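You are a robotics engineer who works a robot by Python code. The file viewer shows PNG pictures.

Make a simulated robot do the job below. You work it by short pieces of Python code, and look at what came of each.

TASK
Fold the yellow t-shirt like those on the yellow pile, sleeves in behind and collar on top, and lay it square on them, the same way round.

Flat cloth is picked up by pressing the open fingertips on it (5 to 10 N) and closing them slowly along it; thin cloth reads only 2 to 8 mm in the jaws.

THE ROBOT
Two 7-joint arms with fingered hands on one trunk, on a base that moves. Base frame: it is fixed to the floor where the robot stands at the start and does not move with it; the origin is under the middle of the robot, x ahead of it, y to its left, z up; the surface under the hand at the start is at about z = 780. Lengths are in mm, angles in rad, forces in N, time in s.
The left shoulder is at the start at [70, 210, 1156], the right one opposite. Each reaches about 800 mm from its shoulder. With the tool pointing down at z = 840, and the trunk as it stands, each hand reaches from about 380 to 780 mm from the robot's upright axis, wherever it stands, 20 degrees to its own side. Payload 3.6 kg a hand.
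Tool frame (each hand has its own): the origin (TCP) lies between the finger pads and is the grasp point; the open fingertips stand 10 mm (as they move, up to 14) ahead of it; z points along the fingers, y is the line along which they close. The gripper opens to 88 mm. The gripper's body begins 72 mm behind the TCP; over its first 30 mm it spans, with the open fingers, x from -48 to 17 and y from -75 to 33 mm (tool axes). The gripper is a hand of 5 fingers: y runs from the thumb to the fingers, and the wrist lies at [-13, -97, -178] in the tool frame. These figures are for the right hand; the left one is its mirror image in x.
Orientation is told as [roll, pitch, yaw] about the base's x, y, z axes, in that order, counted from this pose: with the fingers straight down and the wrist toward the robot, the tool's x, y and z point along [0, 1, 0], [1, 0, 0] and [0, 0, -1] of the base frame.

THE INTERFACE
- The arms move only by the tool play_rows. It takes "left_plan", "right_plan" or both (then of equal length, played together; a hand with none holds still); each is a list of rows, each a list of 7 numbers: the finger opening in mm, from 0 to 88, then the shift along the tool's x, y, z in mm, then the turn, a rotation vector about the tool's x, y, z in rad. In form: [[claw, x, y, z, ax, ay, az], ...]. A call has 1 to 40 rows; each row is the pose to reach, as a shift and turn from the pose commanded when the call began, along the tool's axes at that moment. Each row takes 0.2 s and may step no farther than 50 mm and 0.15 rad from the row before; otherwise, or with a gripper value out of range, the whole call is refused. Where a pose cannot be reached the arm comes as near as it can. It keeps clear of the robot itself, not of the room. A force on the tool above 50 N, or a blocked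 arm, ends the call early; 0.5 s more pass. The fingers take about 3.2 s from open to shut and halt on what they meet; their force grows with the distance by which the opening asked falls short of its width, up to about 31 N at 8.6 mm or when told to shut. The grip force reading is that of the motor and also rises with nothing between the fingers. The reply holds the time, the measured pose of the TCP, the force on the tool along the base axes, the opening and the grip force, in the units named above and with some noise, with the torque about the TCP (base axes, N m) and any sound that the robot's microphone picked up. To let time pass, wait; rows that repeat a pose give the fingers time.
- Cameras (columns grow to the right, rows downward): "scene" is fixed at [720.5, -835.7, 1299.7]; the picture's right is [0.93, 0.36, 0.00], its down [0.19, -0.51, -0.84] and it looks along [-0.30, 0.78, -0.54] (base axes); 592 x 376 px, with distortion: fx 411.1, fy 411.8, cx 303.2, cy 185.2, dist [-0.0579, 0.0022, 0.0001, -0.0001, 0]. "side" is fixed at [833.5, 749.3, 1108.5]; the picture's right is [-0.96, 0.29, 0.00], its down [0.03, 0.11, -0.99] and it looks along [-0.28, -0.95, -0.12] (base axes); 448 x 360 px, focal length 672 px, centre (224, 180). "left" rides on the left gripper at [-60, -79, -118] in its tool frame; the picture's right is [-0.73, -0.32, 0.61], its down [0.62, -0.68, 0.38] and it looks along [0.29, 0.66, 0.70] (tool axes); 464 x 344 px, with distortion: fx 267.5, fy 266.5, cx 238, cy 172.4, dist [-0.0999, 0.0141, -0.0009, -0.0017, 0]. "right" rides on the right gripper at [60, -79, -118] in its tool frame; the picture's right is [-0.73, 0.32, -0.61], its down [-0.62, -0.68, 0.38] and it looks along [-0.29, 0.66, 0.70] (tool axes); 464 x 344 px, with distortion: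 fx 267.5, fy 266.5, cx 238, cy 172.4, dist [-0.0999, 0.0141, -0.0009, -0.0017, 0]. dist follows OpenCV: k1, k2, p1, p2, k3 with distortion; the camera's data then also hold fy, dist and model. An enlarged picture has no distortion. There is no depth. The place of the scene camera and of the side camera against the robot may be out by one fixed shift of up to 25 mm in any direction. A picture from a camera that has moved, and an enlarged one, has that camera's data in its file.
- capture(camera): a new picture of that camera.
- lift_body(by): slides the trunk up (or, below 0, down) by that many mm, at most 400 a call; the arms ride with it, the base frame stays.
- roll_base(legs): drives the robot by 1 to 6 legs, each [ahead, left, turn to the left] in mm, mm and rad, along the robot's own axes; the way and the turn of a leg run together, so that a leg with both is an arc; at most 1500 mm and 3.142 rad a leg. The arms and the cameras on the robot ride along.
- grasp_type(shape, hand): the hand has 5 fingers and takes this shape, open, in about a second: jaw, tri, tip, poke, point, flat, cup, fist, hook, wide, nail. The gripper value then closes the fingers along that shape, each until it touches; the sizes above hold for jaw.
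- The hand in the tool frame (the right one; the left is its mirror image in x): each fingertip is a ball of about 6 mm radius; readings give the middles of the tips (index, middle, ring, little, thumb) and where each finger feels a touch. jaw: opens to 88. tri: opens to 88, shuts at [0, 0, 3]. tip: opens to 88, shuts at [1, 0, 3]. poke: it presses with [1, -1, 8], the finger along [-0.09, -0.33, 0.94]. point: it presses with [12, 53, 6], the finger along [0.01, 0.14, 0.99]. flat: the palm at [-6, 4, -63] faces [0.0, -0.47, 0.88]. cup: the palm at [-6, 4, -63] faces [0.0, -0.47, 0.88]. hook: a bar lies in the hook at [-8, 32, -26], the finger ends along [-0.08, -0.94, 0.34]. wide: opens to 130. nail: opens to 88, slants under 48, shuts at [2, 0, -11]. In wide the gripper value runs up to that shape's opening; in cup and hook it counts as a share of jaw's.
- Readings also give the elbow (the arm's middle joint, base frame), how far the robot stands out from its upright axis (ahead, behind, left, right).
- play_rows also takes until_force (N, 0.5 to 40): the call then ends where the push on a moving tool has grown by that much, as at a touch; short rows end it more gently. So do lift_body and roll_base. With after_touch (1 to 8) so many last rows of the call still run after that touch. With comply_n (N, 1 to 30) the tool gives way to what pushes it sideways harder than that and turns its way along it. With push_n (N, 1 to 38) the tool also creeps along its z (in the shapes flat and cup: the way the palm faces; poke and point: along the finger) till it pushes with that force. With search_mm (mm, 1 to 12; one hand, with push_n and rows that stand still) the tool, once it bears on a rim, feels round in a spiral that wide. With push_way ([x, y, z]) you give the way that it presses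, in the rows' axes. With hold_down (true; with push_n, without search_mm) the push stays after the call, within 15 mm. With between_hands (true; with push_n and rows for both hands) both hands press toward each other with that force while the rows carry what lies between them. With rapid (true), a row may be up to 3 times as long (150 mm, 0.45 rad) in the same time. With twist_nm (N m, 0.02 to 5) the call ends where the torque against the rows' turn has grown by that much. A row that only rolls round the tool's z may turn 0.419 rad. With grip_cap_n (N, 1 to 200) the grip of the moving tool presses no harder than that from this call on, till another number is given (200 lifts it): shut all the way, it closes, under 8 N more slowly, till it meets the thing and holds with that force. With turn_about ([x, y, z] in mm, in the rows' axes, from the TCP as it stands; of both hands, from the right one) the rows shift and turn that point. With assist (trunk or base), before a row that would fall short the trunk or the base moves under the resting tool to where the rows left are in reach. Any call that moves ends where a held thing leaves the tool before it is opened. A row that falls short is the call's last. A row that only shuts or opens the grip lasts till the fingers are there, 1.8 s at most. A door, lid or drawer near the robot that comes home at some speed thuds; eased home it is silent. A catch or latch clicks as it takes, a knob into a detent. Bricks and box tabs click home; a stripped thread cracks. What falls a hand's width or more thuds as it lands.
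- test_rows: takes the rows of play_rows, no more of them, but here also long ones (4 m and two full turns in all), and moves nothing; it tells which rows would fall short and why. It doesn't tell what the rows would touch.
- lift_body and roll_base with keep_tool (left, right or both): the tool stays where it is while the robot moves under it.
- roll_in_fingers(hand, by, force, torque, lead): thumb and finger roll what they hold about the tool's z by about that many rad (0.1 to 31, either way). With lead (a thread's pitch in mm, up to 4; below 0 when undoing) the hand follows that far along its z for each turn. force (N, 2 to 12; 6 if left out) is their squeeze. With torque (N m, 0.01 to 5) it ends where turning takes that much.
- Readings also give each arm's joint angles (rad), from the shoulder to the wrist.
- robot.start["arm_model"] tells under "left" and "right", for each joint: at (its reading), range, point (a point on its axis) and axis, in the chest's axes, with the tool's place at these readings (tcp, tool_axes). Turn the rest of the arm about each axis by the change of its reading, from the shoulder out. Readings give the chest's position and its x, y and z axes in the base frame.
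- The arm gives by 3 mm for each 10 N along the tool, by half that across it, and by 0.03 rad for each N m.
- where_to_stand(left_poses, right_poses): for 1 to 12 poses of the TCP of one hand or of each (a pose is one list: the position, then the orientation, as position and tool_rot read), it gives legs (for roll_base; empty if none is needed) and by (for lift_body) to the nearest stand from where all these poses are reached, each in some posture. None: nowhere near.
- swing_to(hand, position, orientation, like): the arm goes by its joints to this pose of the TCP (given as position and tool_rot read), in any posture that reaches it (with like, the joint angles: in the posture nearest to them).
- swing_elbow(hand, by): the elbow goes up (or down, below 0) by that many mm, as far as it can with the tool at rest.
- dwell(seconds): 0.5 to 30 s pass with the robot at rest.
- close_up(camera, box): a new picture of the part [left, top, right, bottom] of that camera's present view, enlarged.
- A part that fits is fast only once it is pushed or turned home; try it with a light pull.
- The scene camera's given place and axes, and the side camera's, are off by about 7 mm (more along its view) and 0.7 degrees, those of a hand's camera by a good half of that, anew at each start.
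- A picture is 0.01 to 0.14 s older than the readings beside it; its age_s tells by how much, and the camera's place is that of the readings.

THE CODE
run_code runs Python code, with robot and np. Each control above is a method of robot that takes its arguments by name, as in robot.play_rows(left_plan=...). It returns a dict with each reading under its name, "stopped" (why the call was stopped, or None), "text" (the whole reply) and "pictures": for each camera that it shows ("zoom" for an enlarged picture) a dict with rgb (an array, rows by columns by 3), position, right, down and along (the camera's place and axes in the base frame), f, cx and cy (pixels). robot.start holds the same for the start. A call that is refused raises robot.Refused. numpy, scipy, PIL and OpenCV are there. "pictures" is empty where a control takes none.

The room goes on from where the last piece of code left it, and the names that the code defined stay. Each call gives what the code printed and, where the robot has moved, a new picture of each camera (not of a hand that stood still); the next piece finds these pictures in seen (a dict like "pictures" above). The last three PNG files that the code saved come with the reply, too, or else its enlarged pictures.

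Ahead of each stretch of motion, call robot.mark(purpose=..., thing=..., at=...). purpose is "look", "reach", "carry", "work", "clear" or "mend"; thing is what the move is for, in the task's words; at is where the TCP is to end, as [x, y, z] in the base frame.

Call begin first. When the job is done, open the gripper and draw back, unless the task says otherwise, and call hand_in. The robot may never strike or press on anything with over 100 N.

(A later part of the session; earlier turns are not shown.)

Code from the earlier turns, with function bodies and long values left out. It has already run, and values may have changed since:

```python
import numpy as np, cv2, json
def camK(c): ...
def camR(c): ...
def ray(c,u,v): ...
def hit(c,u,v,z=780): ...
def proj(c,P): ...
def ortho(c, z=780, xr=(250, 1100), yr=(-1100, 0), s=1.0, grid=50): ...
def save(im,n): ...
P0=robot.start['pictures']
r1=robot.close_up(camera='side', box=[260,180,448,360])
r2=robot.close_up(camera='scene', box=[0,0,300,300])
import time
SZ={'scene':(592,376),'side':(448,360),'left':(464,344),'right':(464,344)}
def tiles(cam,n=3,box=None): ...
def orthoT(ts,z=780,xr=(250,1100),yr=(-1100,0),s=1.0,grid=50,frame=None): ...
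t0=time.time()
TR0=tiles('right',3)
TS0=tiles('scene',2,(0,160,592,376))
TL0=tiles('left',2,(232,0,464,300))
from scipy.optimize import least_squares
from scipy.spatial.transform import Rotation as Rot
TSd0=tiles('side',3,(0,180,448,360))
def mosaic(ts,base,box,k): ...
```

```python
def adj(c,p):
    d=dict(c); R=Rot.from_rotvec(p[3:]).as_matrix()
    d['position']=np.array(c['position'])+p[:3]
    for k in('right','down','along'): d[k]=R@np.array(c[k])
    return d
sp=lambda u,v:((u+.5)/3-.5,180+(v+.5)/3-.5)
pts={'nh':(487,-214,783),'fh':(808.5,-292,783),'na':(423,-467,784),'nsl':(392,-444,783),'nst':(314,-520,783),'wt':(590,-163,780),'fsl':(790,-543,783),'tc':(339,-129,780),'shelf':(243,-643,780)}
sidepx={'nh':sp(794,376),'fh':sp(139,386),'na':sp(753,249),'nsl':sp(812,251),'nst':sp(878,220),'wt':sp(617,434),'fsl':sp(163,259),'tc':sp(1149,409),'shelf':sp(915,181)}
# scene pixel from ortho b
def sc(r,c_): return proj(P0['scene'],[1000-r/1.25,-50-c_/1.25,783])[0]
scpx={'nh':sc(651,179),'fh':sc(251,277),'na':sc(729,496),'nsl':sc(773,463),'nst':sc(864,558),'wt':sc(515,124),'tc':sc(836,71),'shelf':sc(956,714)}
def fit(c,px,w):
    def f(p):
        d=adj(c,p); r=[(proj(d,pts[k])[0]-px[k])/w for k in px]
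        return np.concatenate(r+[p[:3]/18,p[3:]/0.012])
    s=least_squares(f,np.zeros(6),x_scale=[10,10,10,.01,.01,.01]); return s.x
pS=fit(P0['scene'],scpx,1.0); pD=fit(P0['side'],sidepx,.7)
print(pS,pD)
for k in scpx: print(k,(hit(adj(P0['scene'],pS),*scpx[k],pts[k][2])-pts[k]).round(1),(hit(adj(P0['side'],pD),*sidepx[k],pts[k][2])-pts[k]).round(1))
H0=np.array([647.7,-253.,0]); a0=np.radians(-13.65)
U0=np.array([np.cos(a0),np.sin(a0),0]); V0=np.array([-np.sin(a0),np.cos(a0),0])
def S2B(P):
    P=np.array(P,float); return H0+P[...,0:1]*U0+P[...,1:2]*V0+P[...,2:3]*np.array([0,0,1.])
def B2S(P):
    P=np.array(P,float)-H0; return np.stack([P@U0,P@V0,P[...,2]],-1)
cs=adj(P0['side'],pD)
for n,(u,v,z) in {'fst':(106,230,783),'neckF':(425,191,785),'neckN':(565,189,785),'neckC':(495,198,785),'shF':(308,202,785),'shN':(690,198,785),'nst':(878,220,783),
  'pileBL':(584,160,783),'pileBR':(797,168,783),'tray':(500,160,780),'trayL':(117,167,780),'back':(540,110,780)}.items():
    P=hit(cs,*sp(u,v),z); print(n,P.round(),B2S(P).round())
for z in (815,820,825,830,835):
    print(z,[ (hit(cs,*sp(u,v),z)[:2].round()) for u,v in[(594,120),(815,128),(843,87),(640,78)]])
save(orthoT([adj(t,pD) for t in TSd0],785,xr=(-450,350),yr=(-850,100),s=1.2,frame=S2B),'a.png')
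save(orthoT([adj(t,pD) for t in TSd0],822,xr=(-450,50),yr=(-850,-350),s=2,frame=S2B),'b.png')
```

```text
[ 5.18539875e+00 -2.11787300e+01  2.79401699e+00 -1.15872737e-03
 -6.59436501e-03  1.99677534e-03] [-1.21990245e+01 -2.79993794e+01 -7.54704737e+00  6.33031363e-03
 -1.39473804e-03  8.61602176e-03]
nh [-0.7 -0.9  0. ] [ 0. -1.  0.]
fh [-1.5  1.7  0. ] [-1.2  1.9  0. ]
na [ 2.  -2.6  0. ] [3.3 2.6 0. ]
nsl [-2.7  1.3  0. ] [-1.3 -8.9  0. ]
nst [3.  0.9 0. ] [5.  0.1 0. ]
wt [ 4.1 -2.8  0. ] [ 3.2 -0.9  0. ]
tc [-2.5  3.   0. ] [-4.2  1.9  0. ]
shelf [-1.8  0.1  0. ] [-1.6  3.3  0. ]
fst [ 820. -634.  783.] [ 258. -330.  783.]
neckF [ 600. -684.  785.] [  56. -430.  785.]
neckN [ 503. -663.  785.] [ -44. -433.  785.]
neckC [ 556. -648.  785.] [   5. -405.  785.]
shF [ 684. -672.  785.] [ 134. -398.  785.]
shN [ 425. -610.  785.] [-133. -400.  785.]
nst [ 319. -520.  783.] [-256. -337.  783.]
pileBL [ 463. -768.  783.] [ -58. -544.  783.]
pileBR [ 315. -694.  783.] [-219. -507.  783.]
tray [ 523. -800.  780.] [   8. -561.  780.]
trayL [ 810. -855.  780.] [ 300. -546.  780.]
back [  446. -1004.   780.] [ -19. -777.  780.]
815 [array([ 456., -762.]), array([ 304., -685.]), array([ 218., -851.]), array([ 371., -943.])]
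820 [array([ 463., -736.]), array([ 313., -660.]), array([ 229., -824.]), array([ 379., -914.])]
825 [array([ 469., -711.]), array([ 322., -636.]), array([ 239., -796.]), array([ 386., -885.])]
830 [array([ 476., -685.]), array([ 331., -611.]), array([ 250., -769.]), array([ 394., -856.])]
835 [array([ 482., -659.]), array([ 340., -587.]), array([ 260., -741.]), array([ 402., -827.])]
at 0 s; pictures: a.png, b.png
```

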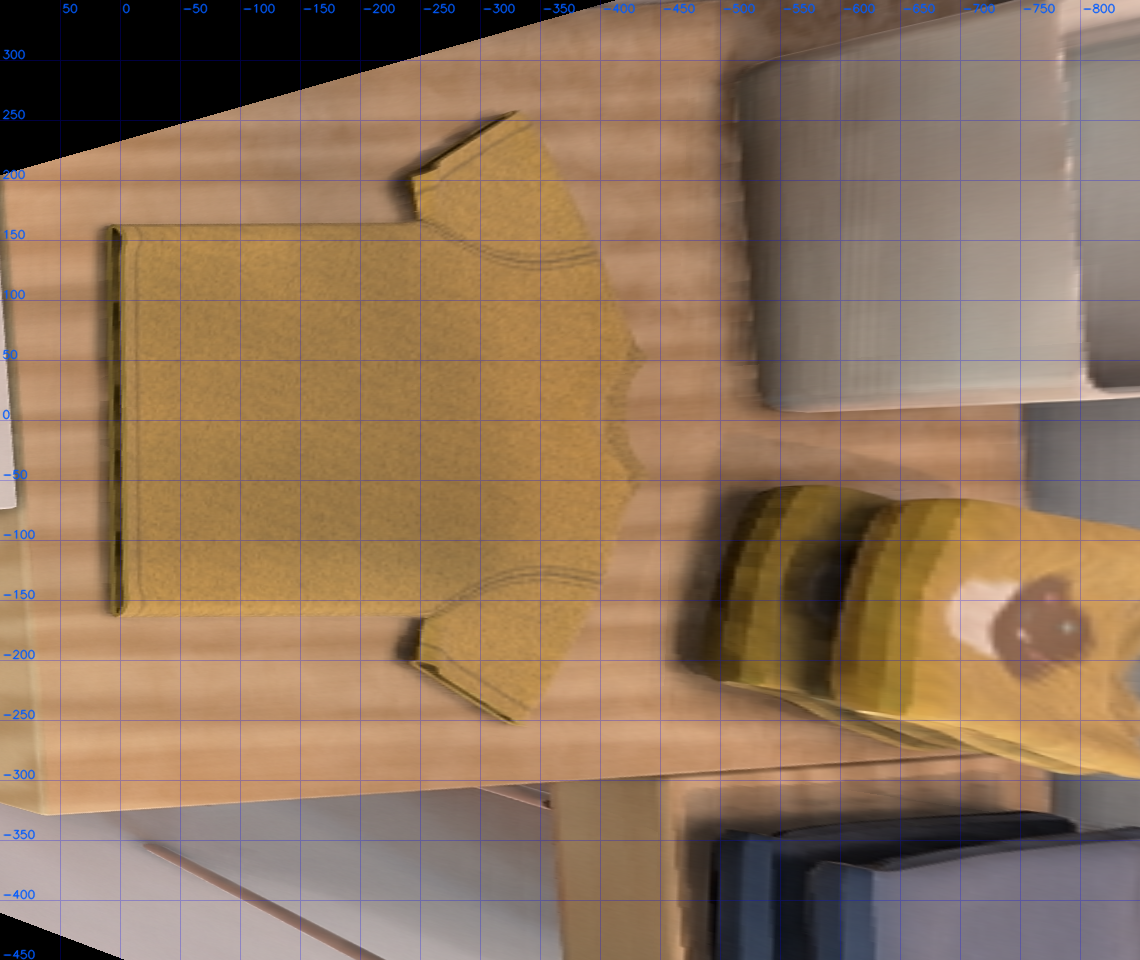

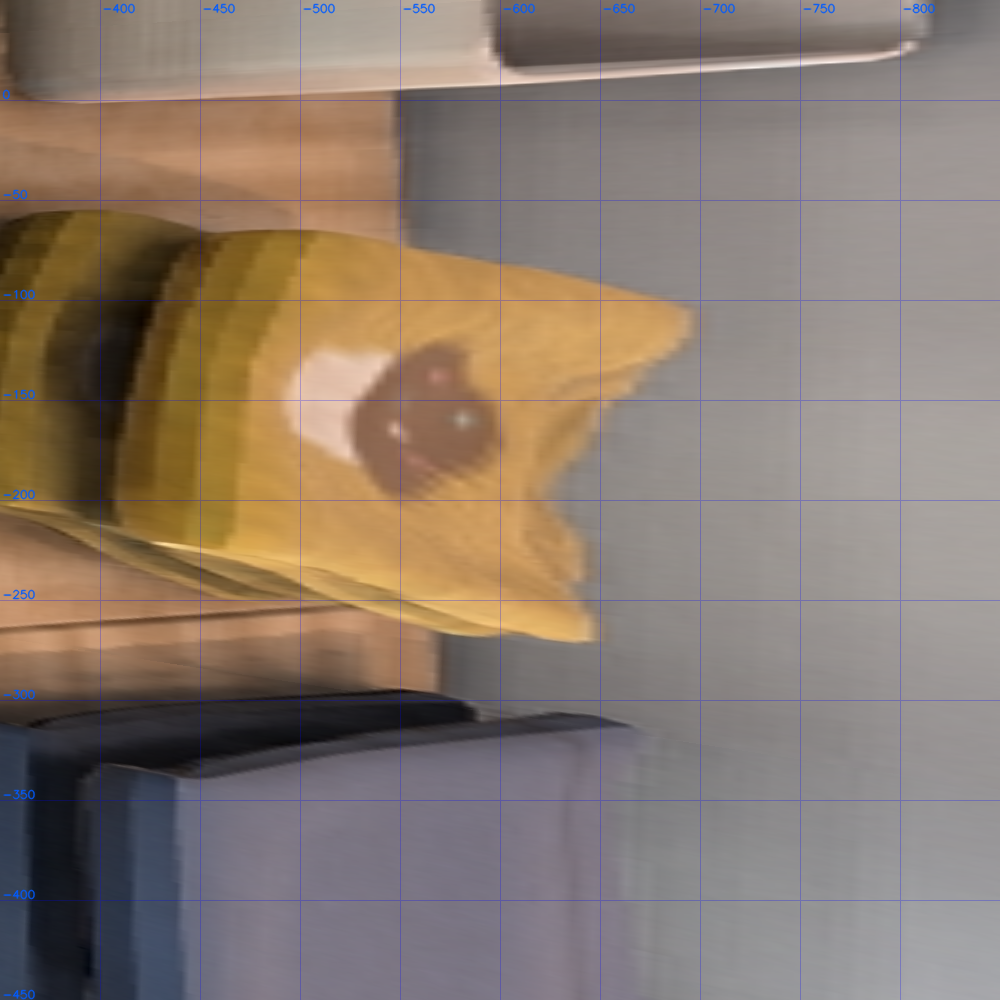

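```python
AM=robot.start['arm_model']
BASE_T=np.array([[0,1,0],[1,0,0],[0,0,-1.]]).T   # columns = tool x,y,z
def rpy2R(r): return Rot.from_euler('xyz',r).as_matrix()@BASE_T
def R2rpy(R): return Rot.from_matrix(R@BASE_T.T).as_euler('xyz')
def rv(a,t):
    a=a/np.linalg.norm(a); K=np.array([[0,-a[2],a[1]],[a[2],0,-a[0]],[-a[1],a[0],0]]); return np.eye(3)+np.sin(t)*K+(1-np.cos(t))*K@K
def fk(h,q,full=False):
    m=AM[h]; R=np.eye(3); t=np.zeros(3); pts_=[]; ax=[]
    for i in range(7):
        p=np.array(m['point'][i]); a=np.array(m['axis'][i]); pts_.append(R@p+t); ax.append(R@a)
        Ri=rv(a,q[i]-m['at'][i]); t=t+R@(p-Ri@p); R=R@Ri
    P=R@np.array(m['tcp'])+t; T=R@np.array(m['tool_axes']).T
    return (P,T,pts_,ax) if full else (P,T)
def ik(h,P,T,q0,it=150,center=0.05):
    rg=np.array(AM[h]['range']); q=np.array(q0,float); mid=rg.mean(1); half=(rg[:,1]-rg[:,0])/2
    for k in range(it):
        p,R,ps,ax=fk(h,q,True)
        e=np.r_[(P-p)/300,Rot.from_matrix(T@R.T).as_rotvec()]
        J=np.array([np.r_[np.cross(a,p-pp)/300,a] for a,pp in zip(ax,ps)]).T
        x=(q-mid)/half; g=-center*x**5*(1 if k<it-20 else 0)
        free=np.ones(7)
        for _ in range(2):
            Jf=J*free; Ji=Jf.T@np.linalg.inv(Jf@Jf.T+1e-3*np.eye(6))
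            dq=Ji@e+(np.eye(7)-Ji@Jf)@(g*free)
            free=free*~(((q>=rg[:,1]-.011)&(dq>0))|((q<=rg[:,0]+.011)&(dq<0)))
        n=np.abs(dq).max(); 
        if n>.25: dq*=.25/n
        q=np.clip(q+dq,rg[:,0]+.01,rg[:,1]-.01)
    p,R=fk(h,q); return q,np.linalg.norm(P-p),np.linalg.norm(Rot.from_matrix(T@R.T).as_rotvec())
def Rz(a): return Rot.from_euler('z',a).as_matrix()
def ori(yaw=0,pitch=0,roll=0):
    # degrees; yaw in shirt frame, pitch>0 = fingertips forward
    return Rz(a0+np.radians(yaw))@Rot.from_euler('y',-np.radians(pitch)).as_matrix()@Rot.from_euler('x',np.radians(roll)).as_matrix()@BASE_T
def chk(h,stand,PS,T,q0,**k):
    u,v,hd,zc=stand; c=S2B([u,v,zc]); Rc=Rz(a0+np.radians(hd))
    q,e,er=ik(h,Rc.T@(S2B(PS)-c),Rc.T@T,q0,**k); el=B2S(Rc@fk(h,q,True)[2][3]+c)
    return q,e,er,el
np.set_printoptions(precision=2,suppress=True,linewidth=160)
qL=AM['left']['at']; qR=AM['right']['at']
for stand in [(-525,-215,0,1156),(-500,-230,0,1156),(-525,-215,0,1080),(-540,-215,0,1250)]:
    print(stand)
    for h,PS,T in [('left',(146,-25,790),ori()),('left',(30,-25,805),ori(0,30)),('left',(-146,-25,790),ori()),('left',(-30,-25,805),ori(0,-25)),
                   ('right',(230,-320,790),ori()),('right',(-50,-320,805),ori(0,30)),('right',(-230,-320,790),ori()),('right',(50,-320,805),ori(0,-25))]:
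        q,e,er,el=chk(h,stand,PS,T,qL if h=='left' else qR); print(' ',h,PS,q,round(e,1),round(er,3),el.round())
r=robot.close_up(camera='scene', box=[90,170,240,300])
```

```text
(-525, -215, 0, 1156)
  left (146, -25, 790) [ 1.22  0.52 -1.59  1.1   0.87 -0.79  0.89] 0.0 0.0 [-193.  124. 1060.]
  left (30, -25, 805) [ 0.85  0.89 -1.49  1.88 -0.31 -1.01  1.69] 0.0 0.0 [-294.  216. 1014.]
  left (-146, -25, 790) [ 0.98  1.09 -1.72  2.35  0.22 -1.25  1.57] 0.0 0.0 [-320.  255. 1059.]
  left (-30, -25, 805) [ 1.4   0.78 -1.82  1.69  1.21 -1.11  1.03] 0.0 0.0 [-224.  193. 1109.]
  right (230, -320, 790) [-1.14  2.56  0.6   1.57  1.01 -0.32  1.5 ] 194.5 0.202 [-207. -579. 1246.]
  right (-50, -320, 805) [-1.14  2.56  0.4   2.32 -0.06 -1.17  2.47] 93.9 0.169 [-208. -583. 1242.]
  right (-230, -320, 790) [-1.14  2.56  0.4   2.5   0.32 -0.97  2.36] 77.9 0.162 [-208. -583. 1242.]
  right (50, -320, 805) [-1.14  2.56  0.66  1.77  1.55 -0.62  1.15] 107.0 0.15 [-207. -578. 1247.]
(-500, -230, 0, 1156)
  left (146, -25, 790) [ 1.22  0.63 -1.6   1.26  0.81 -0.81  0.97] 0.0 0.0 [-183.  138. 1063.]
  left (30, -25, 805) [ 0.8   0.96 -1.49  1.97 -0.35 -1.02  1.71] 0.0 0.0 [-288.  218. 1019.]
  left (-146, -25, 790) [ 0.89  1.17 -1.68  2.42  0.15 -1.24  1.56] 0.0 0.0 [-321.  254. 1061.]
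  left (-30, -25, 805) [ 1.39  0.87 -1.82  1.8   1.17 -1.12  1.06] 0.0 0.0 [-218.  199. 1110.]
  right (230, -320, 790) [-1.14  2.56  0.62  1.62  0.99 -0.36  1.53] 185.7 0.192 [-182. -594. 1246.]
  right (-50, -320, 805) [-1.14  2.56  0.41  2.48 -0.05 -1.4   2.46] 118.1 0.103 [-183. -598. 1242.]
  right (-230, -320, 790) [-1.14  2.56  0.41  2.5   0.36 -0.94  2.34] 94.7 0.203 [-183. -598. 1242.]
  right (50, -320, 805) [-1.14  2.56  0.67  1.84  1.49 -0.64  1.24] 103.1 0.145 [-182. -593. 1247.]
(-525, -215, 0, 1080)
  left (146, -25, 790) [ 1.38  0.59 -1.63  1.25  0.97 -0.91  0.89] 0.0 0.0 [-191.  144. 1028.]
  left (30, -25, 805) [ 1.06  0.97 -1.56  2.06 -0.1  -1.1   1.61] 0.0 0.0 [-284.  233.  984.]
  left (-146, -25, 790) [ 1.36  1.14 -1.86  2.5   0.46 -1.32  1.58] 1.0 0.001 [-308.  264. 1039.]
  left (-30, -25, 805) [ 1.64  0.81 -1.9   1.78  1.38 -1.18  1.02] 0.0 0.0 [-226.  201. 1087.]
  right (230, -320, 790) [-1.14  2.56  0.73  1.57  1.14 -0.48  1.36] 154.7 0.161 [-206. -577. 1172.]
  right (-50, -320, 805) [-1.14  2.56  0.55  2.43  0.06 -1.4   2.37] 57.2 0.053 [-207. -580. 1169.]
  right (-230, -320, 790) [-1.14  2.56  0.66  2.5   0.66 -1.09  2.18] 61.1 0.133 [-207. -578. 1171.]
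  right (50, -320, 805) [-1.14  2.56  0.81  1.71  1.66 -0.81  1.05] 69.8 0.12 [-206. -575. 1174.]
(-540, -215, 0, 1250)
  left (146, -25, 790) [ 1.06  0.24 -1.54  0.52  1.   -0.52  0.6 ] 0.0 0.0 [-205.   41. 1103.]
  left (30, -25, 805) [ 0.67  0.71 -1.42  1.52 -0.55 -0.84  1.84] 0.0 0.0 [-313.  176. 1056.]
  left (-146, -25, 790) [ 0.72  0.96 -1.62  2.04  0.04 -1.08  1.58] 0.0 0.0 [-340.  231. 1098.]
  left (-30, -25, 805) [ 1.14  0.66 -1.71  1.41  1.09 -1.    0.93] 0.0 0.0 [-238.  162. 1138.]
  right (230, -320, 790) [-1.14  2.56  0.49  1.59  0.77 -0.22  1.76] 265.3 0.215 [-223. -581. 1338.]
  right (-50, -320, 805) [-1.14  2.56  0.3   2.23 -0.15 -1.01  2.56] 161.2 0.249 [-224. -586. 1334.]
  right (-230, -320, 790) [-1.14  2.56  0.24  2.47  0.12 -0.89  2.48] 138.2 0.187 [-225. -587. 1334.]
  right (50, -320, 805) [-1.14  2.56  0.51  1.81  1.4  -0.45  1.29] 174.2 0.185 [-222. -581. 1338.]
at 0 s; pictures: 039_zoom.png
```

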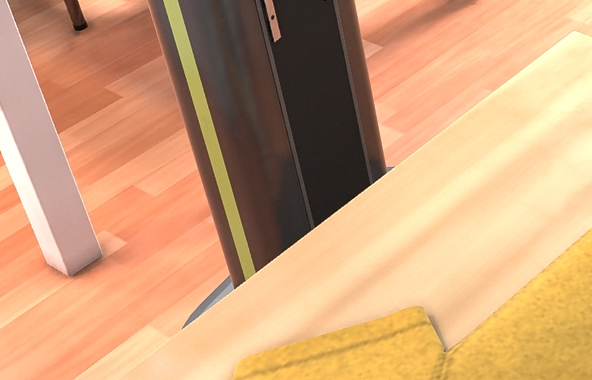

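```python
qg=[1.2,0.6,-1.6,1.2,0.8,-0.8,0.9]
for stand in [(-545,-170,13.65,1156),(-545,-170,13.65,1100),(-530,-190,13.65,1156),(-530,-190,8,1130),(-600,-170,-5,1200)]:
    print(stand,S2B([stand[0],stand[1],0]))
    for h,PS,T in [('left',(146,-25,790),ori()),('left',(30,-25,805),ori(0,30)),('left',(-146,-25,790),ori()),('left',(-30,-25,805),ori(0,-25)),
                   ('right',(235,-320,790),ori()),('right',(-50,-320,805),ori(0,30)),('right',(-235,-320,790),ori()),('right',(50,-320,805),ori(0,-25))]:
        q,e,er,el=chk(h,stand,PS,T,qg); print(' ',h,PS,q,round(e,1),round(er,3),el.round())
z=r['pictures']['zoom']; zc=adj(z,pS)
for h in (100,200,300,400):
    print(h,[hit(zc,u,v,h)[:2].round() for u,v in[(183,327),(205,297),(231,276),(393,167)]])
c=adj(P0['side'],pD)
for u,v in[(995,462),(1062,460),(976,463)]:
    print([B2S(hit(c,*sp(u,v),z)).round() for z in (750,745,740)])
print(B2S(hit(c,*sp(1149,409),780)), [B2S(hit(c,*sp(1147,453),z)).round() for z in (760,755,750)])
```

```text
(-545, -170, 13.65, 1156) [  77.97 -289.58    0.  ]
  left (146, -25, 790) [ 1.26 -0.18 -1.82  0.31  1.37 -0.63  0.46] 17.2 0.01 [-237.   38. 1059.]
  left (30, -25, 805) [ 0.77  0.4  -1.3   1.58 -0.26 -0.9   1.33] 0.0 0.0 [-347.  193.  952.]
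  left (-146, -25, 790) [ 1.1   0.62 -1.74  2.1   0.36 -1.29  1.47] 0.0 0.0 [-337.  258. 1031.]
  left (-30, -25, 805) [ 1.39  0.26 -1.79  1.29  1.31 -1.13  0.89] 0.0 0.0 [-252.  172. 1096.]
  right (235, -320, 790) [ 1.2   0.34 -1.29  0.34  1.1  -0.67  0.34] 0.0 0.0 [-139. -366. 1056.]
  right (-50, -320, 805) [ 0.22  1.08 -1.02  2.2  -0.51 -1.23  1.68] 0.0 0.0 [-319. -595.  997.]
  right (-235, -320, 790) [-0.26  1.03 -0.75  2.5  -0.19 -1.4   1.43] 29.1 0.004 [-393. -609.  983.]
  right (50, -320, 805) [ 1.32  0.87 -1.67  1.42  1.28 -1.12  0.88] 0.0 0.0 [-172. -515. 1099.]
(-545, -170, 13.65, 1100) [  77.97 -289.58    0.  ]
  left (146, -25, 790) [ 1.29 -0.14 -1.38  0.42  0.98 -0.81  0.45] 0.0 0.0 [-231.   52. 1023.]
  left (30, -25, 805) [ 0.89  0.45 -1.32  1.72 -0.12 -1.01  1.29] 0.0 0.0 [-332.  211.  924.]
  left (-146, -25, 790) [ 1.41  0.6  -1.89  2.21  0.54 -1.29  1.61] 0.0 0.0 [-309.  261. 1047.]
  left (-30, -25, 805) [ 1.55  0.28 -1.85  1.37  1.44 -1.16  0.91] 0.0 0.0 [-249.  179. 1087.]
  right (235, -320, 790) [ 1.26  0.51 -1.35  0.67  1.04 -0.82  0.53] 0.0 0.0 [-138. -414. 1022.]
  right (-50, -320, 805) [ 0.4   1.18 -1.1   2.36 -0.35 -1.33  1.65] 0.0 0.0 [-300. -607.  977.]
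  right (-235, -320, 790) [ 1.58  0.93 -2.56  2.5   0.18 -1.4   2.24] 74.6 0.042 [-183. -539. 1080.]
  right (50, -320, 805) [ 1.5   0.9  -1.76  1.5   1.38 -1.18  0.9 ] 0.0 0.0 [-172. -524. 1080.]
(-530, -190, 13.65, 1156) [  87.83 -312.56    0.  ]
  left (146, -25, 790) [ 1.19 -0.08 -1.38  0.46  0.92 -0.72  0.46] 0.0 0.0 [-226.   47. 1048.]
  left (30, -25, 805) [ 0.75  0.48 -1.29  1.66 -0.27 -0.89  1.34] 0.0 0.0 [-347.  193.  953.]
  left (-146, -25, 790) [ 1.04  0.71 -1.69  2.16  0.33 -1.29  1.43] 0.0 0.0 [-346.  255. 1026.]
  left (-30, -25, 805) [ 1.4   0.34 -1.8   1.39  1.29 -1.13  0.91] 0.0 0.0 [-248.  175. 1099.]
  right (235, -320, 790) [ 1.17  0.45 -1.34  0.64  0.95 -0.74  0.61] 0.0 0.0 [-129. -419. 1050.]
  right (-50, -320, 805) [ 0.05  0.95 -0.84  2.23 -0.56 -1.23  1.53] 0.0 0.0 [-331. -600.  961.]
  right (-235, -320, 790) [-0.5   0.69 -0.53  2.5  -0.33 -1.4   1.1 ] 31.8 0.014 [-463. -579.  929.]
  right (50, -320, 805) [ 1.33  0.86 -1.7   1.49  1.25 -1.13  0.98] 0.0 0.0 [-155. -532. 1101.]
(-530, -190, 8, 1130) [  87.83 -312.56    0.  ]
  left (146, -25, 790) [ 1.21  0.21 -1.42  0.87  0.85 -0.86  0.7 ] 0.0 0.0 [-212.  105. 1027.]
  left (30, -25, 805) [ 0.76  0.63 -1.27  1.81 -0.22 -0.99  1.36] 0.0 0.0 [-328.  212.  944.]
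  left (-146, -25, 790) [ 1.13  0.83 -1.73  2.29  0.36 -1.34  1.52] 0.0 0.0 [-320.  264. 1028.]
  left (-30, -25, 805) [ 1.48  0.51 -1.84  1.55  1.31 -1.14  0.99] 0.0 0.0 [-232.  191. 1098.]
  right (235, -320, 790) [ 1.24  0.24 -1.32  0.41  1.02 -0.74  0.45] 0.0 0.0 [-140. -391. 1040.]
  right (-50, -320, 805) [ 0.22  0.89 -0.93  2.25 -0.46 -1.26  1.42] 0.0 0.0 [-340. -600.  929.]
  right (-235, -320, 790) [ 1.58  0.72 -2.56  2.5   0.2  -1.4   2.33] 44.2 0.064 [-169. -543. 1109.]
  right (50, -320, 805) [ 1.44  0.71 -1.76  1.43  1.33 -1.15  0.94] 0.0 0.0 [-163. -528. 1092.]
(-600, -170, -5, 1200) [  24.53 -276.6     0.  ]
  left (146, -25, 790) [ 1.2   0.15 -1.85  0.3   1.5  -0.52  0.45] 18.0 0.013 [-230.   27. 1082.]
  left (30, -25, 805) [ 0.65  0.67 -1.18  1.52 -0.37 -0.85  1.56] 0.0 0.0 [-335.  189. 1002.]
  left (-146, -25, 790) [ 0.81  0.92 -1.5   2.05  0.23 -1.2   1.5 ] 0.0 0.0 [-343.  248. 1057.]
  left (-30, -25, 805) [ 1.24  0.62 -1.66  1.3   1.2  -1.09  0.89] 0.0 0.0 [-250.  167. 1110.]
  right (235, -320, 790) [ 1.14  0.03 -1.92  0.29  1.6  -0.54  0.4 ] 185.5 0.13 [-275. -388. 1063.]
  right (-50, -320, 805) [ 0.57  0.6  -1.21  1.69 -0.44 -0.91  1.48] 0.0 0.0 [-410. -547.  981.]
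  right (-235, -320, 790) [ 0.69  0.84 -1.51  2.2   0.1  -1.31  1.44] 0.0 0.0 [-424. -604. 1027.]
  right (50, -320, 805) [ 1.23 -0.02 -1.54  0.29  1.38 -1.06  0.27] 22.8 0.004 [-260. -373. 1100.]
100 [array([-331.,  -49.]), array([-342.,    7.]), array([-335.,   54.]), array([-259.,  349.])]
200 [array([-243., -116.]), array([-253.,  -65.]), array([-247.,  -22.]), array([-177.,  249.])]
300 [array([-155., -183.]), array([-164., -137.]), array([-159.,  -97.]), array([-95., 149.])]
400 [array([ -67., -251.]), array([ -75., -208.]), array([ -71., -173.]), array([-13.,  48.])]
[array([-261.,   37.,  750.]), array([-264.,   23.,  745.]), array([-267.,   10.,  740.])]
[array([-295.,   35.,  750.]), array([-298.,   22.,  745.]), array([-301.,    8.,  740.])]
[array([-251.,   38.,  750.]), array([-254.,   24.,  745.]), array([-257.,   11.,  740.])]
[-333.78   48.5   780.  ] [array([-332.,   55.,  760.]), array([-336.,   41.,  755.]), array([-340.,   27.,  750.])]
at 0 s; pictures: none, as the robot has not moved
```

```python
for stand in [(-538,-200,10,1156),(-535,-205,9,1156)]:
    print(stand,S2B([stand[0],stand[1],0]))
    for h,PS,T in [('left',(143,-28,788),ori()),('left',(143,-28,788),ori(0,3)),('left',(30,-25,805),ori(0,30)),
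                   ('right',(218,-305,788),ori()),('right',(218,-305,788),ori(20)),('right',(200,-305,900),ori(15)),('right',(-60,-305,805),ori(-15,30))]:
        q,e,er,el=chk(h,stand,PS,T,qg); print(' ',h,PS,q,round(e,1),round(er,3),el.round())
stand=(-538,-200,10,1156)
q1,_,_,_=chk('right',stand,(170,-305,900),ori(15),qg)
for s in np.linspace(0,1,11):
    q=np.array(qR)*(1-s)+q1*s; p,R,ps,ax=fk('right',q,True); print(round(s,1),p.round(),ps[3].round(),R[:,2])
c=S2B([-538,-200,0]); Rc=Rz(a0+np.radians(10))
def rel2now(PS,T): return list(Rc.T@(S2B(PS)-c)+np.array([1.6,-1.4,0]))+list(R2rpy(Rc.T@T))
print(robot.where_to_stand(left_poses=[rel2now((143,-28,788),ori())],right_poses=[rel2now((218,-305,788),ori(15))])['text'])
```

```text
(-538, -200, 10, 1156) [  77.7  -320.39    0.  ]
  left (143, -28, 788) [ 1.17  0.07 -1.39  0.62  0.88 -0.76  0.55] 0.0 0.0 [-225.   64. 1042.]
  left (143, -28, 788) [ 1.15  0.12 -1.39  0.72  0.79 -0.74  0.65] 0.0 0.0 [-230.   78. 1036.]
  left (30, -25, 805) [ 0.74  0.57 -1.27  1.69 -0.26 -0.89  1.37] 0.0 0.0 [-345.  194.  960.]
  right (218, -305, 788) [ 1.18  0.28 -1.34  0.52  0.92 -0.74  0.6 ] 0.0 0.0 [-147. -402. 1049.]
  right (218, -305, 788) [ 1.19  0.25 -1.24  0.34  1.33 -0.66 -0.16] 0.0 0.0 [-145. -392. 1053.]
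  right (200, -305, 900) [ 1.35  0.56 -1.42  1.    1.14 -0.9   0.44] 0.0 0.0 [-146. -483. 1102.]
  right (-60, -305, 805) [-0.24  0.09 -0.35  2.12 -0.86 -1.05  0.91] 0.0 0.0 [-477. -419.  852.]
(-535, -205, 9, 1156) [  79.43 -325.96    0.  ]
  left (143, -28, 788) [ 1.17  0.14 -1.39  0.72  0.86 -0.78  0.6 ] 0.0 0.0 [-222.   75. 1040.]
  left (143, -28, 788) [ 1.14  0.18 -1.39  0.8   0.77 -0.76  0.69] 0.0 0.0 [-227.   86. 1034.]
  left (30, -25, 805) [ 0.73  0.61 -1.27  1.72 -0.27 -0.89  1.39] 0.0 0.0 [-343.  195.  963.]
  right (218, -305, 788) [ 1.19  0.24 -1.34  0.49  0.92 -0.73  0.6 ] 0.0 0.0 [-147. -401. 1050.]
  right (218, -305, 788) [ 1.2   0.19 -1.23  0.28  1.33 -0.66 -0.18] 0.0 0.0 [-145. -387. 1055.]
  right (200, -305, 900) [ 1.36  0.53 -1.42  0.99  1.13 -0.91  0.45] 0.0 0.0 [-145. -485. 1102.]
  right (-60, -305, 805) [-0.23  0.08 -0.38  2.11 -0.88 -1.05  0.91] 0.0 0.0 [-476. -420.  852.]
0.0 [ 370. -424.  -73.] [  22. -512.  -25.] [ 0.   -0.01 -1.  ]
0.1 [ 383. -449. -105.] [  20. -507.  -56.] [ 0.02  0.13 -0.99]
0.2 [ 402. -458. -145.] [  29. -501.  -89.] [ 0.03  0.27 -0.96]
0.3 [ 429. -448. -188.] [  50. -491. -120.] [ 0.04  0.38 -0.92]
0.4 [ 463. -420. -229.] [  81. -479. -145.] [ 0.02  0.47 -0.88]
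0.5 [ 502. -376. -261.] [ 121. -465. -162.] [-0.02  0.53 -0.85]
0.6 [ 540. -324. -282.] [ 166. -448. -166.] [-0.06  0.53 -0.85]
0.7 [ 575. -273. -293.] [ 212. -430. -156.] [-0.1   0.48 -0.87]
0.8 [ 608. -235. -294.] [ 256. -412. -133.] [-0.12  0.37 -0.92]
0.9 [ 642. -217. -283.] [ 294. -393.  -98.] [-0.08  0.21 -0.97]
1.0 [ 679. -226. -256.] [ 321. -375.  -52.] [-0. -0. -1.]
legs: [[150.0, 75.0, 0.0]]
by: 0.0
at 0 s; pictures: scene, side
```

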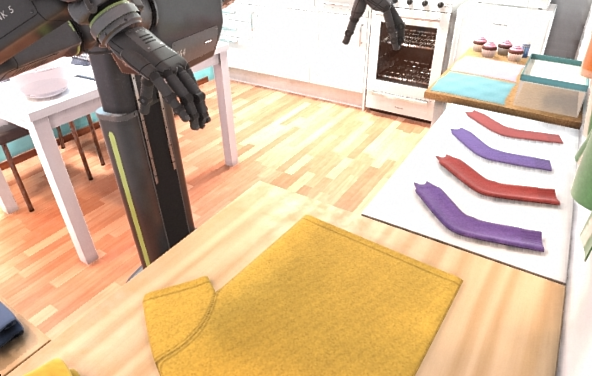

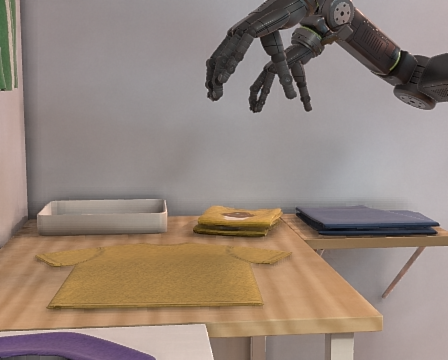

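```python
ST={'last':robot.start}
def cur(h):
    r=ST['last']; return np.array(r[h+'_position'],float),rpy2R(r[h+'_tool_rot'])
def torows(h,poses,ref=None):
    p0,R0=ref or cur(h)
    return [[float(o)]+[float(x) for x in R0.T@(np.array(P)-p0)]+[float(x) for x in Rot.from_matrix(R0.T@T).as_rotvec()] for o,P,T in poses]
def nowpose(stand,PS,T):
    c=S2B([stand[0],stand[1],0]); Rc=Rz(a0+np.radians(stand[2]))
    return Rc.T@(S2B(PS)-c)+np.array([1.6,-1.4,0]),Rc.T@T
for stand in [(-538,-200,10),(-525,-210,10)]:
    P,T=nowpose(stand,(143,-28,788),ori())
    print(robot.test_rows(left_plan=torows('left',[(40,P,T)]))['text'])
    P,T=nowpose(stand,(218,-305,788),ori(5))
    print(robot.test_rows(right_plan=torows('right',[(40,P,T)]))['text'])
```

```text
every row is in reach
left fingertips at the last pose, as now bent (base frame): [[749.0, 37.0, 787.0], [752.0, 51.0, 786.0], [755.0, 65.0, 789.0], [755.0, 78.0, 805.0], [652.0, 59.0, 788.0]]
right hand would fall short: row 1 (row 1: joint 1, 2 at its end (1 is at the shoulder); short by 137.0 mm and 0.017 rad; another posture of the arm reaches the last pose; with assist the robot looks for a place from which the rows are in reach)
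right fingertips at the last pose, as now bent (base frame): [[776.0, -235.0, 787.0], [776.0, -249.0, 786.0], [775.0, -263.0, 789.0], [772.0, -275.0, 805.0], [677.0, -231.0, 788.0]]
every row is in reach
left fingertips at the last pose, as now bent (base frame): [[738.0, 49.0, 787.0], [741.0, 63.0, 786.0], [743.0, 77.0, 789.0], [744.0, 90.0, 805.0], [641.0, 71.0, 788.0]]
right hand would fall short: row 1 (row 1: joint 1, 2 at its end (1 is at the shoulder); short by 132.0 mm and 0.017 rad; another posture of the arm reaches the last pose; with assist the robot looks for a place from which the rows are in reach)
right fingertips at the last pose, as now bent (base frame): [[765.0, -223.0, 787.0], [765.0, -237.0, 786.0], [764.0, -251.0, 789.0], [761.0, -263.0, 805.0], [666.0, -219.0, 788.0]]
at 0 s; pictures: scene, side
```

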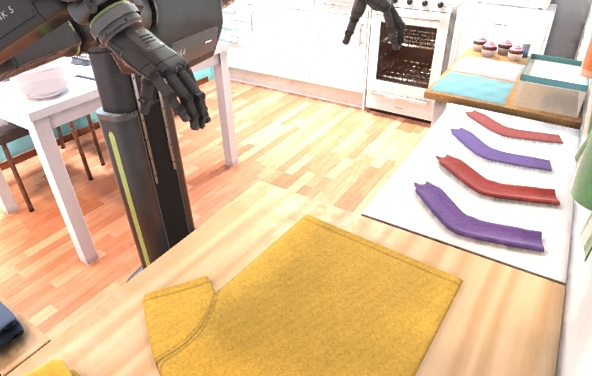

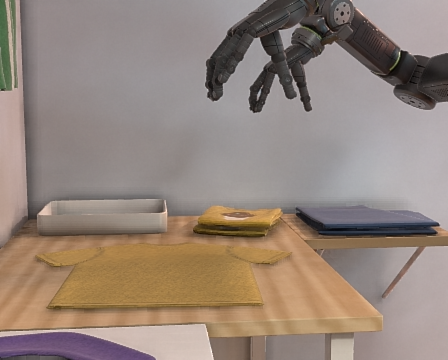

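```python
def show(r,keys=('position','tool_rot','ft_force','opening','grasp_force')):
    ST['last']={**ST['last'],**r}
    print('stopped:',r.get('stopped'),'clock',r.get('clock'))
    for h in('left','right'):
        if h+'_position' in r:
            print(h,'S',B2S(r[h+'_position']).round(1),'rot',np.degrees(r[h+'_tool_rot']).round(1),'F',r.get(h+'_ft_force'),'open',r.get(h+'_opening'),'g',r.get(h+'_grasp_force'),'q',np.array(r.get(h+'_joint angles',[])))
    print('base',r.get('robot x, y, heading'),'chest',r.get('chest position'))
    return r
robot.mark(purpose='reach',thing='yellow t-shirt',at=[618,-408,1105])
r=show(robot.roll_base(legs=[[88,-318,-0.064]]))
print(r['text'])
```

```text
stopped: None clock 3.1
left S [  26.  -153.2 1105.6] rot [ 0.1  0.1 -3.7] F [0.3, -0.3, 0.1] open 87.6 g 0.0 q [ 2.15  0.12 -1.93  1.45  1.54 -1.2   1.35]
right S [ -98.1 -556.9 1079.3] rot [-0.2  0.2 -3.6] F [-0.1, -0.3, -0.1] open 87.6 g 0.0 q [-1.06  1.31  1.54  2.2   1.5  -1.41  0.36]
base [72.1, -321.6, -0.058] chest [77.0, -321.7, 1155.6]
clock: 3.1
left_position: [636.8, -408.0, 1105.6]
left_tool_rot: [0.002, 0.002, -0.065]
left_ft_force: [0.3, -0.3, 0.1]
left_torque: [0.04, 0.03, 0.03]
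left_opening: 87.6
left_grasp_force: 0.0
left_shape: jaw
left_fingertips: [[-5.4, 49.0, 1.7], [9.7, 50.3, 3.1], [23.0, 50.4, -0.4], [36.2, 47.8, -16.1], [-0.5, -50.4, 0.6]]
left_joint angles: [2.15, 0.122, -1.925, 1.452, 1.545, -1.204, 1.346]
left_elbow: [422.0, -121.0, 1316.0]
right_position: [421.0, -771.0, 1079.3]
right_tool_rot: [-0.004, 0.003, -0.063]
right_ft_force: [-0.1, -0.3, -0.1]
right_torque: [0.06, -0.02, 0.01]
right_opening: 87.6
right_grasp_force: 0.0
right_shape: jaw
right_fingertips: [[4.9, 48.9, 2.1], [-9.7, 50.1, 3.2], [-22.5, 50.3, -0.3], [-36.2, 48.0, -15.9], [-1.2, -49.9, 1.4]]
right_joint angles: [-1.065, 1.306, 1.536, 2.197, 1.499, -1.414, 0.363]
right_elbow: [66.0, -834.0, 1129.0]
trunk travel left (down, up): [-691.0, 249.0]
robot x, y, heading: [72.1, -321.6, -0.058]
stands out: [630.0, 270.0, 290.0, 580.0]
chest position: [77.0, -321.7, 1155.6]
chest axes: [[0.9979, -0.0648, -0.002], [0.0648, 0.9979, 0.0013], [0.0019, -0.0014, 1.0]]
at 3 s; pictures: scene, right, left, side
```

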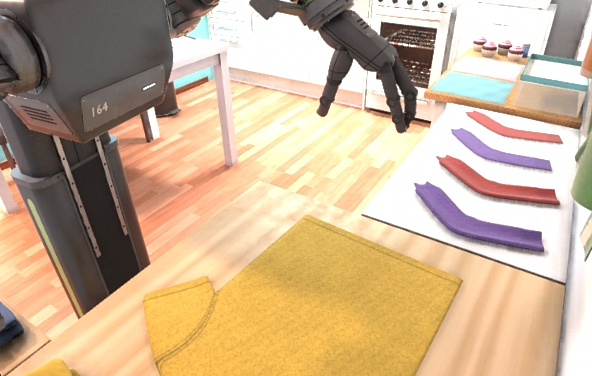

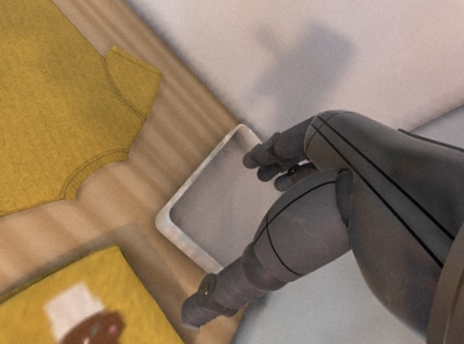

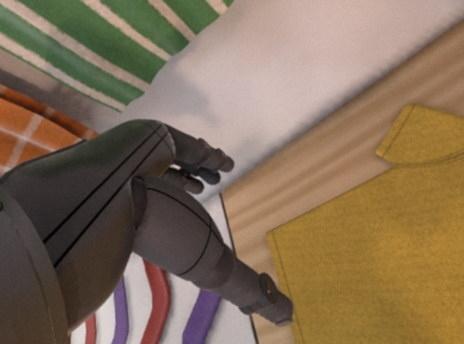

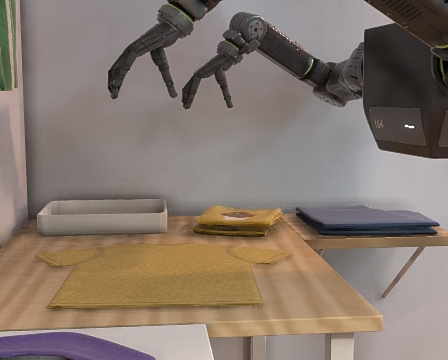

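```python
TR1=tiles('right',2,(0,0,240,344)); TL1=tiles('left',2,(220,60,464,344))
save(orthoT(TR1,784,xr=(-300,350),yr=(-750,50),s=1.4,frame=S2B),'a.png')
save(orthoT(TL1,784,xr=(-300,350),yr=(-750,50),s=1.4,frame=S2B),'b.png')
save(orthoT(TR1,815,xr=(-320,30),yr=(-780,-430),s=2.5,frame=S2B),'c.png')
```

```text
at 3 s; pictures: a.png, b.png, c.png
```

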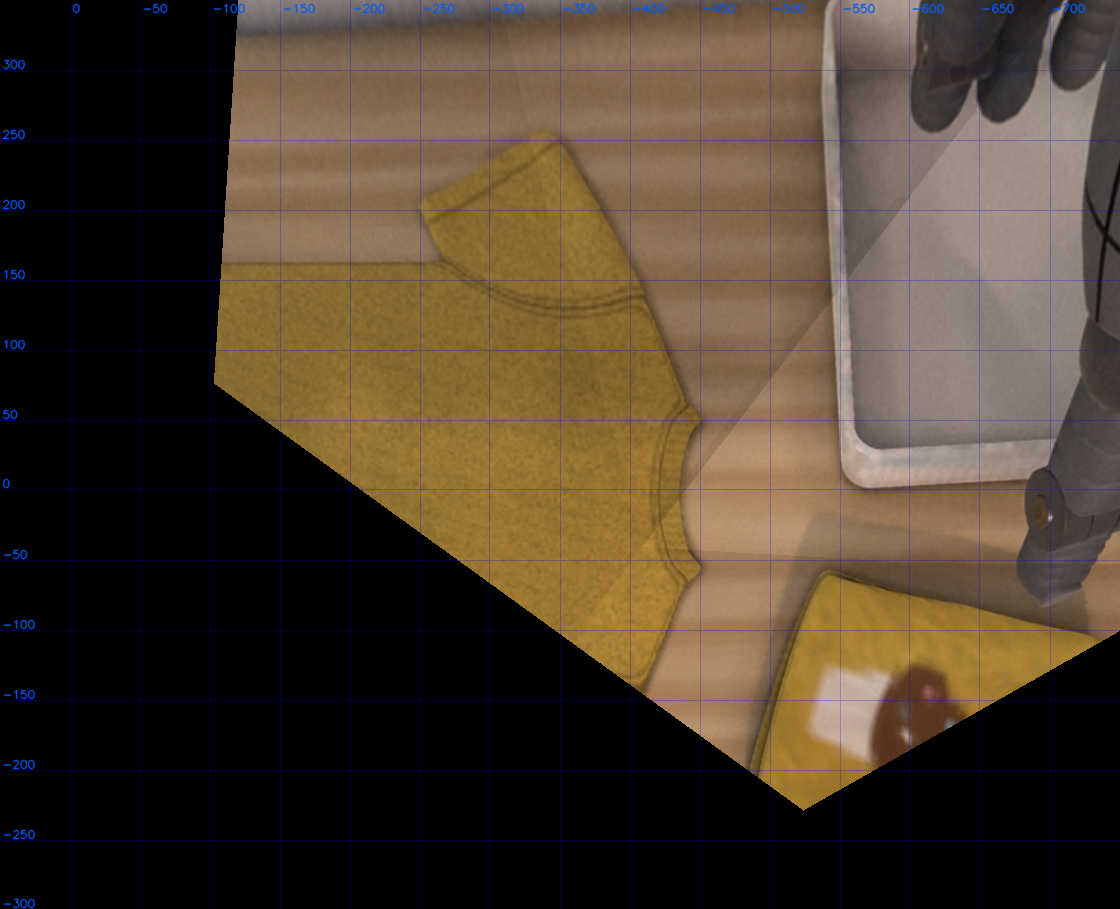

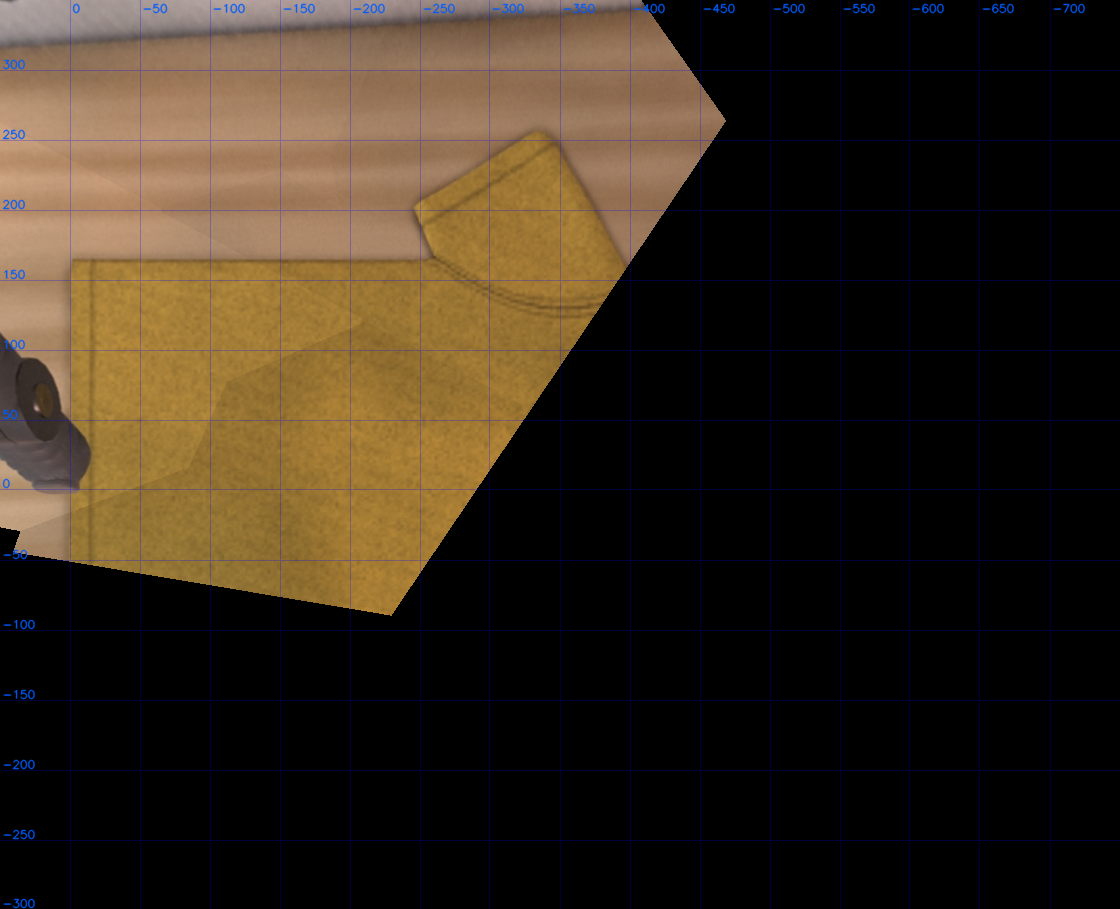

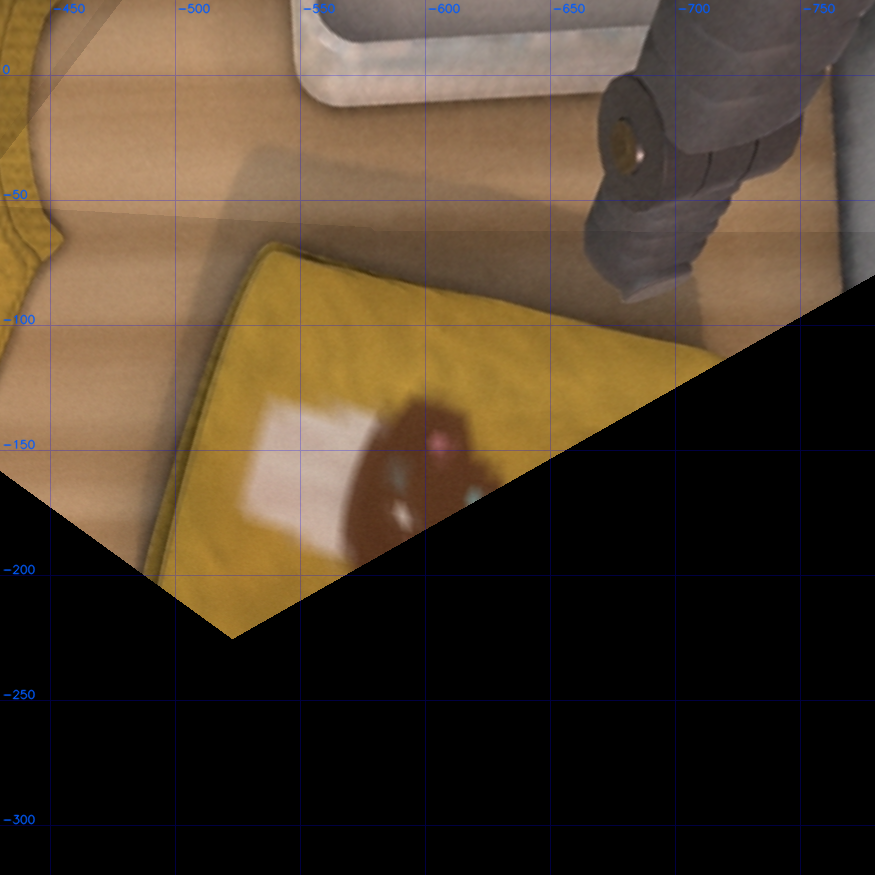

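```python
def standnow():
    r=ST['last']; c=B2S(r['chest position']); ax=np.array(r['chest axes'])
    return (c[0],c[1],np.degrees(np.arctan2(ax[0][1],ax[0][0])-a0),c[2])
print(standnow())
PS=(180,-312,925); T=ori(15)
q1,e,er,el=chk('right',standnow(),PS,T,qg); print(q1,e,el)
robot.mark(purpose='reach',thing='far sleeve of the yellow t-shirt',at=list(S2B((220,-310,790))))
r=show(robot.swing_to(hand='right',position=list(S2B(PS)),orientation=list(R2rpy(T)),like=list(q1)))
```

```text
(np.float64(-538.3682959994271), np.float64(-201.4392162978036), np.float64(9.934636640979111), np.float64(1155.6))
[ 1.41  0.65 -1.46  1.17  1.14 -0.95  0.53] 4.272719814472597e-13 [-153.35 -511.78 1117.84]
stopped: None clock 7.9
left S [  26.1 -153.8 1105.5] rot [ 0.2  0.1 -3.7] F [0.2, 0.1, -0.3] open 87.6 g 0.1 q [ 2.15  0.12 -1.92  1.46  1.55 -1.21  1.35]
right S [ 180.6 -312.   924.5] rot [-0.1  0.1  1.4] F [-0.1, -0.1, 0.3] open 87.8 g 0.1 q [ 1.42  0.66 -1.46  1.2   1.13 -0.96  0.55]
base [72.1, -321.5, -0.058] chest [78.8, -321.5, 1154.6]
at 8 s; pictures: scene, right, side
```

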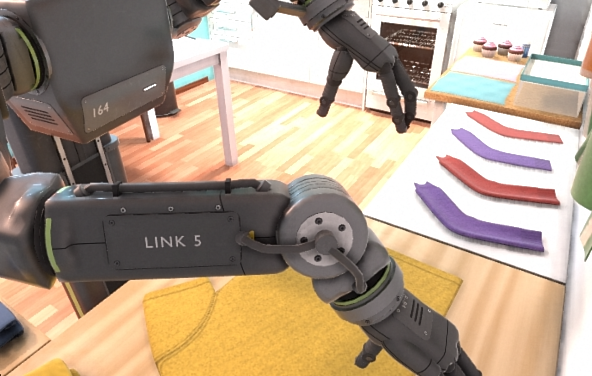

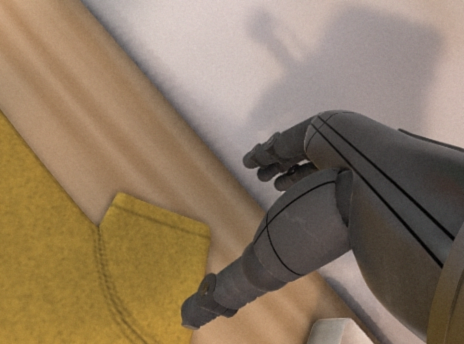

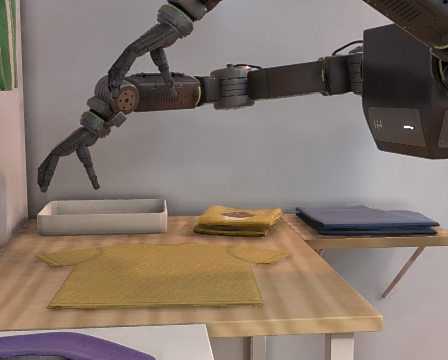

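```python
from scipy.spatial.transform import Slerp
def seg(h,PS,T,o,n,start=None,ease=True,o0=None):
    p0,R0=start or cur(h); P=S2B(PS); sl=Slerp([0,1],Rot.from_matrix([R0,T])); out=[]
    for i in range(1,n+1):
        s=i/n; s=(0.5*s+0.5*(3*s*s-2*s**3)) if ease else s
        out.append((o if o0 is None else o0+(o-o0)*i/n,p0+(P-p0)*s,sl(s).as_matrix()))
    return out
def play(L=None,R=None,test=False,**k):
    a={}
    if L is not None: a['left_plan']=torows('left',L,k.pop('refL',None))
    if R is not None: a['right_plan']=torows('right',R,k.pop('refR',None))
    if test:
        t=robot.test_rows(**a); print(t['text']); return t
    return show(robot.play_rows(**a,**k))
L=seg('left',(143,-28,810),ori(),28,11); R=seg('right',(213,-311,810),ori(15),34,11)
t=play(L,R,test=True)
if 'short' not in t['text']:
    robot.mark(purpose='reach',thing='far hem corner and far sleeve of the yellow t-shirt',at=list(S2B((143,-28,792))))
    r=play(L,R); print(r['left_fingertips'],r['right_fingertips'])
```

```text
every row is in reach
left fingertips at the last pose, as now bent (base frame): [[826.0, -329.0, 809.0], [830.0, -316.0, 808.0], [833.0, -302.0, 811.0], [834.0, -289.0, 827.0], [730.0, -301.0, 810.0]]
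right fingertips at the last pose, as now bent (base frame): [[830.0, -599.0, 809.0], [831.0, -613.0, 808.0], [831.0, -627.0, 811.0], [830.0, -640.0, 827.0], [731.0, -606.0, 809.0]]
stopped: None clock 10.7
left S [143.3 -26.9 809.4] rot [  0.   -0.1 -13.3] F [-0.5, -0.1, 0.4] open 29.3 g 0.0 q [ 1.45  0.11 -2.06  0.78  1.35 -0.6   0.81]
right S [ 213.  -310.3  810.4] rot [ 0.2 -0.1  1.5] F [-0.1, -0.1, 0.2] open 33.8 g 0.1 q [ 1.23  0.43 -1.43  0.72  1.19 -0.7   0.3 ]
base [72.1, -321.5, -0.058] chest [79.3, -321.1, 1155.0]
[[-5.3, 20.6, 3.7], [9.6, 19.7, 2.6], [23.6, 20.2, 0.0], [34.3, 22.0, -9.4], [-0.2, -20.0, 1.9]] [[5.1, 22.6, 3.1], [-8.7, 23.2, 3.1], [-23.6, 24.0, 0.0], [-36.0, 24.6, -10.2], [-0.5, -24.1, 3.7]]
at 11 s; pictures: scene, right, left, side
```

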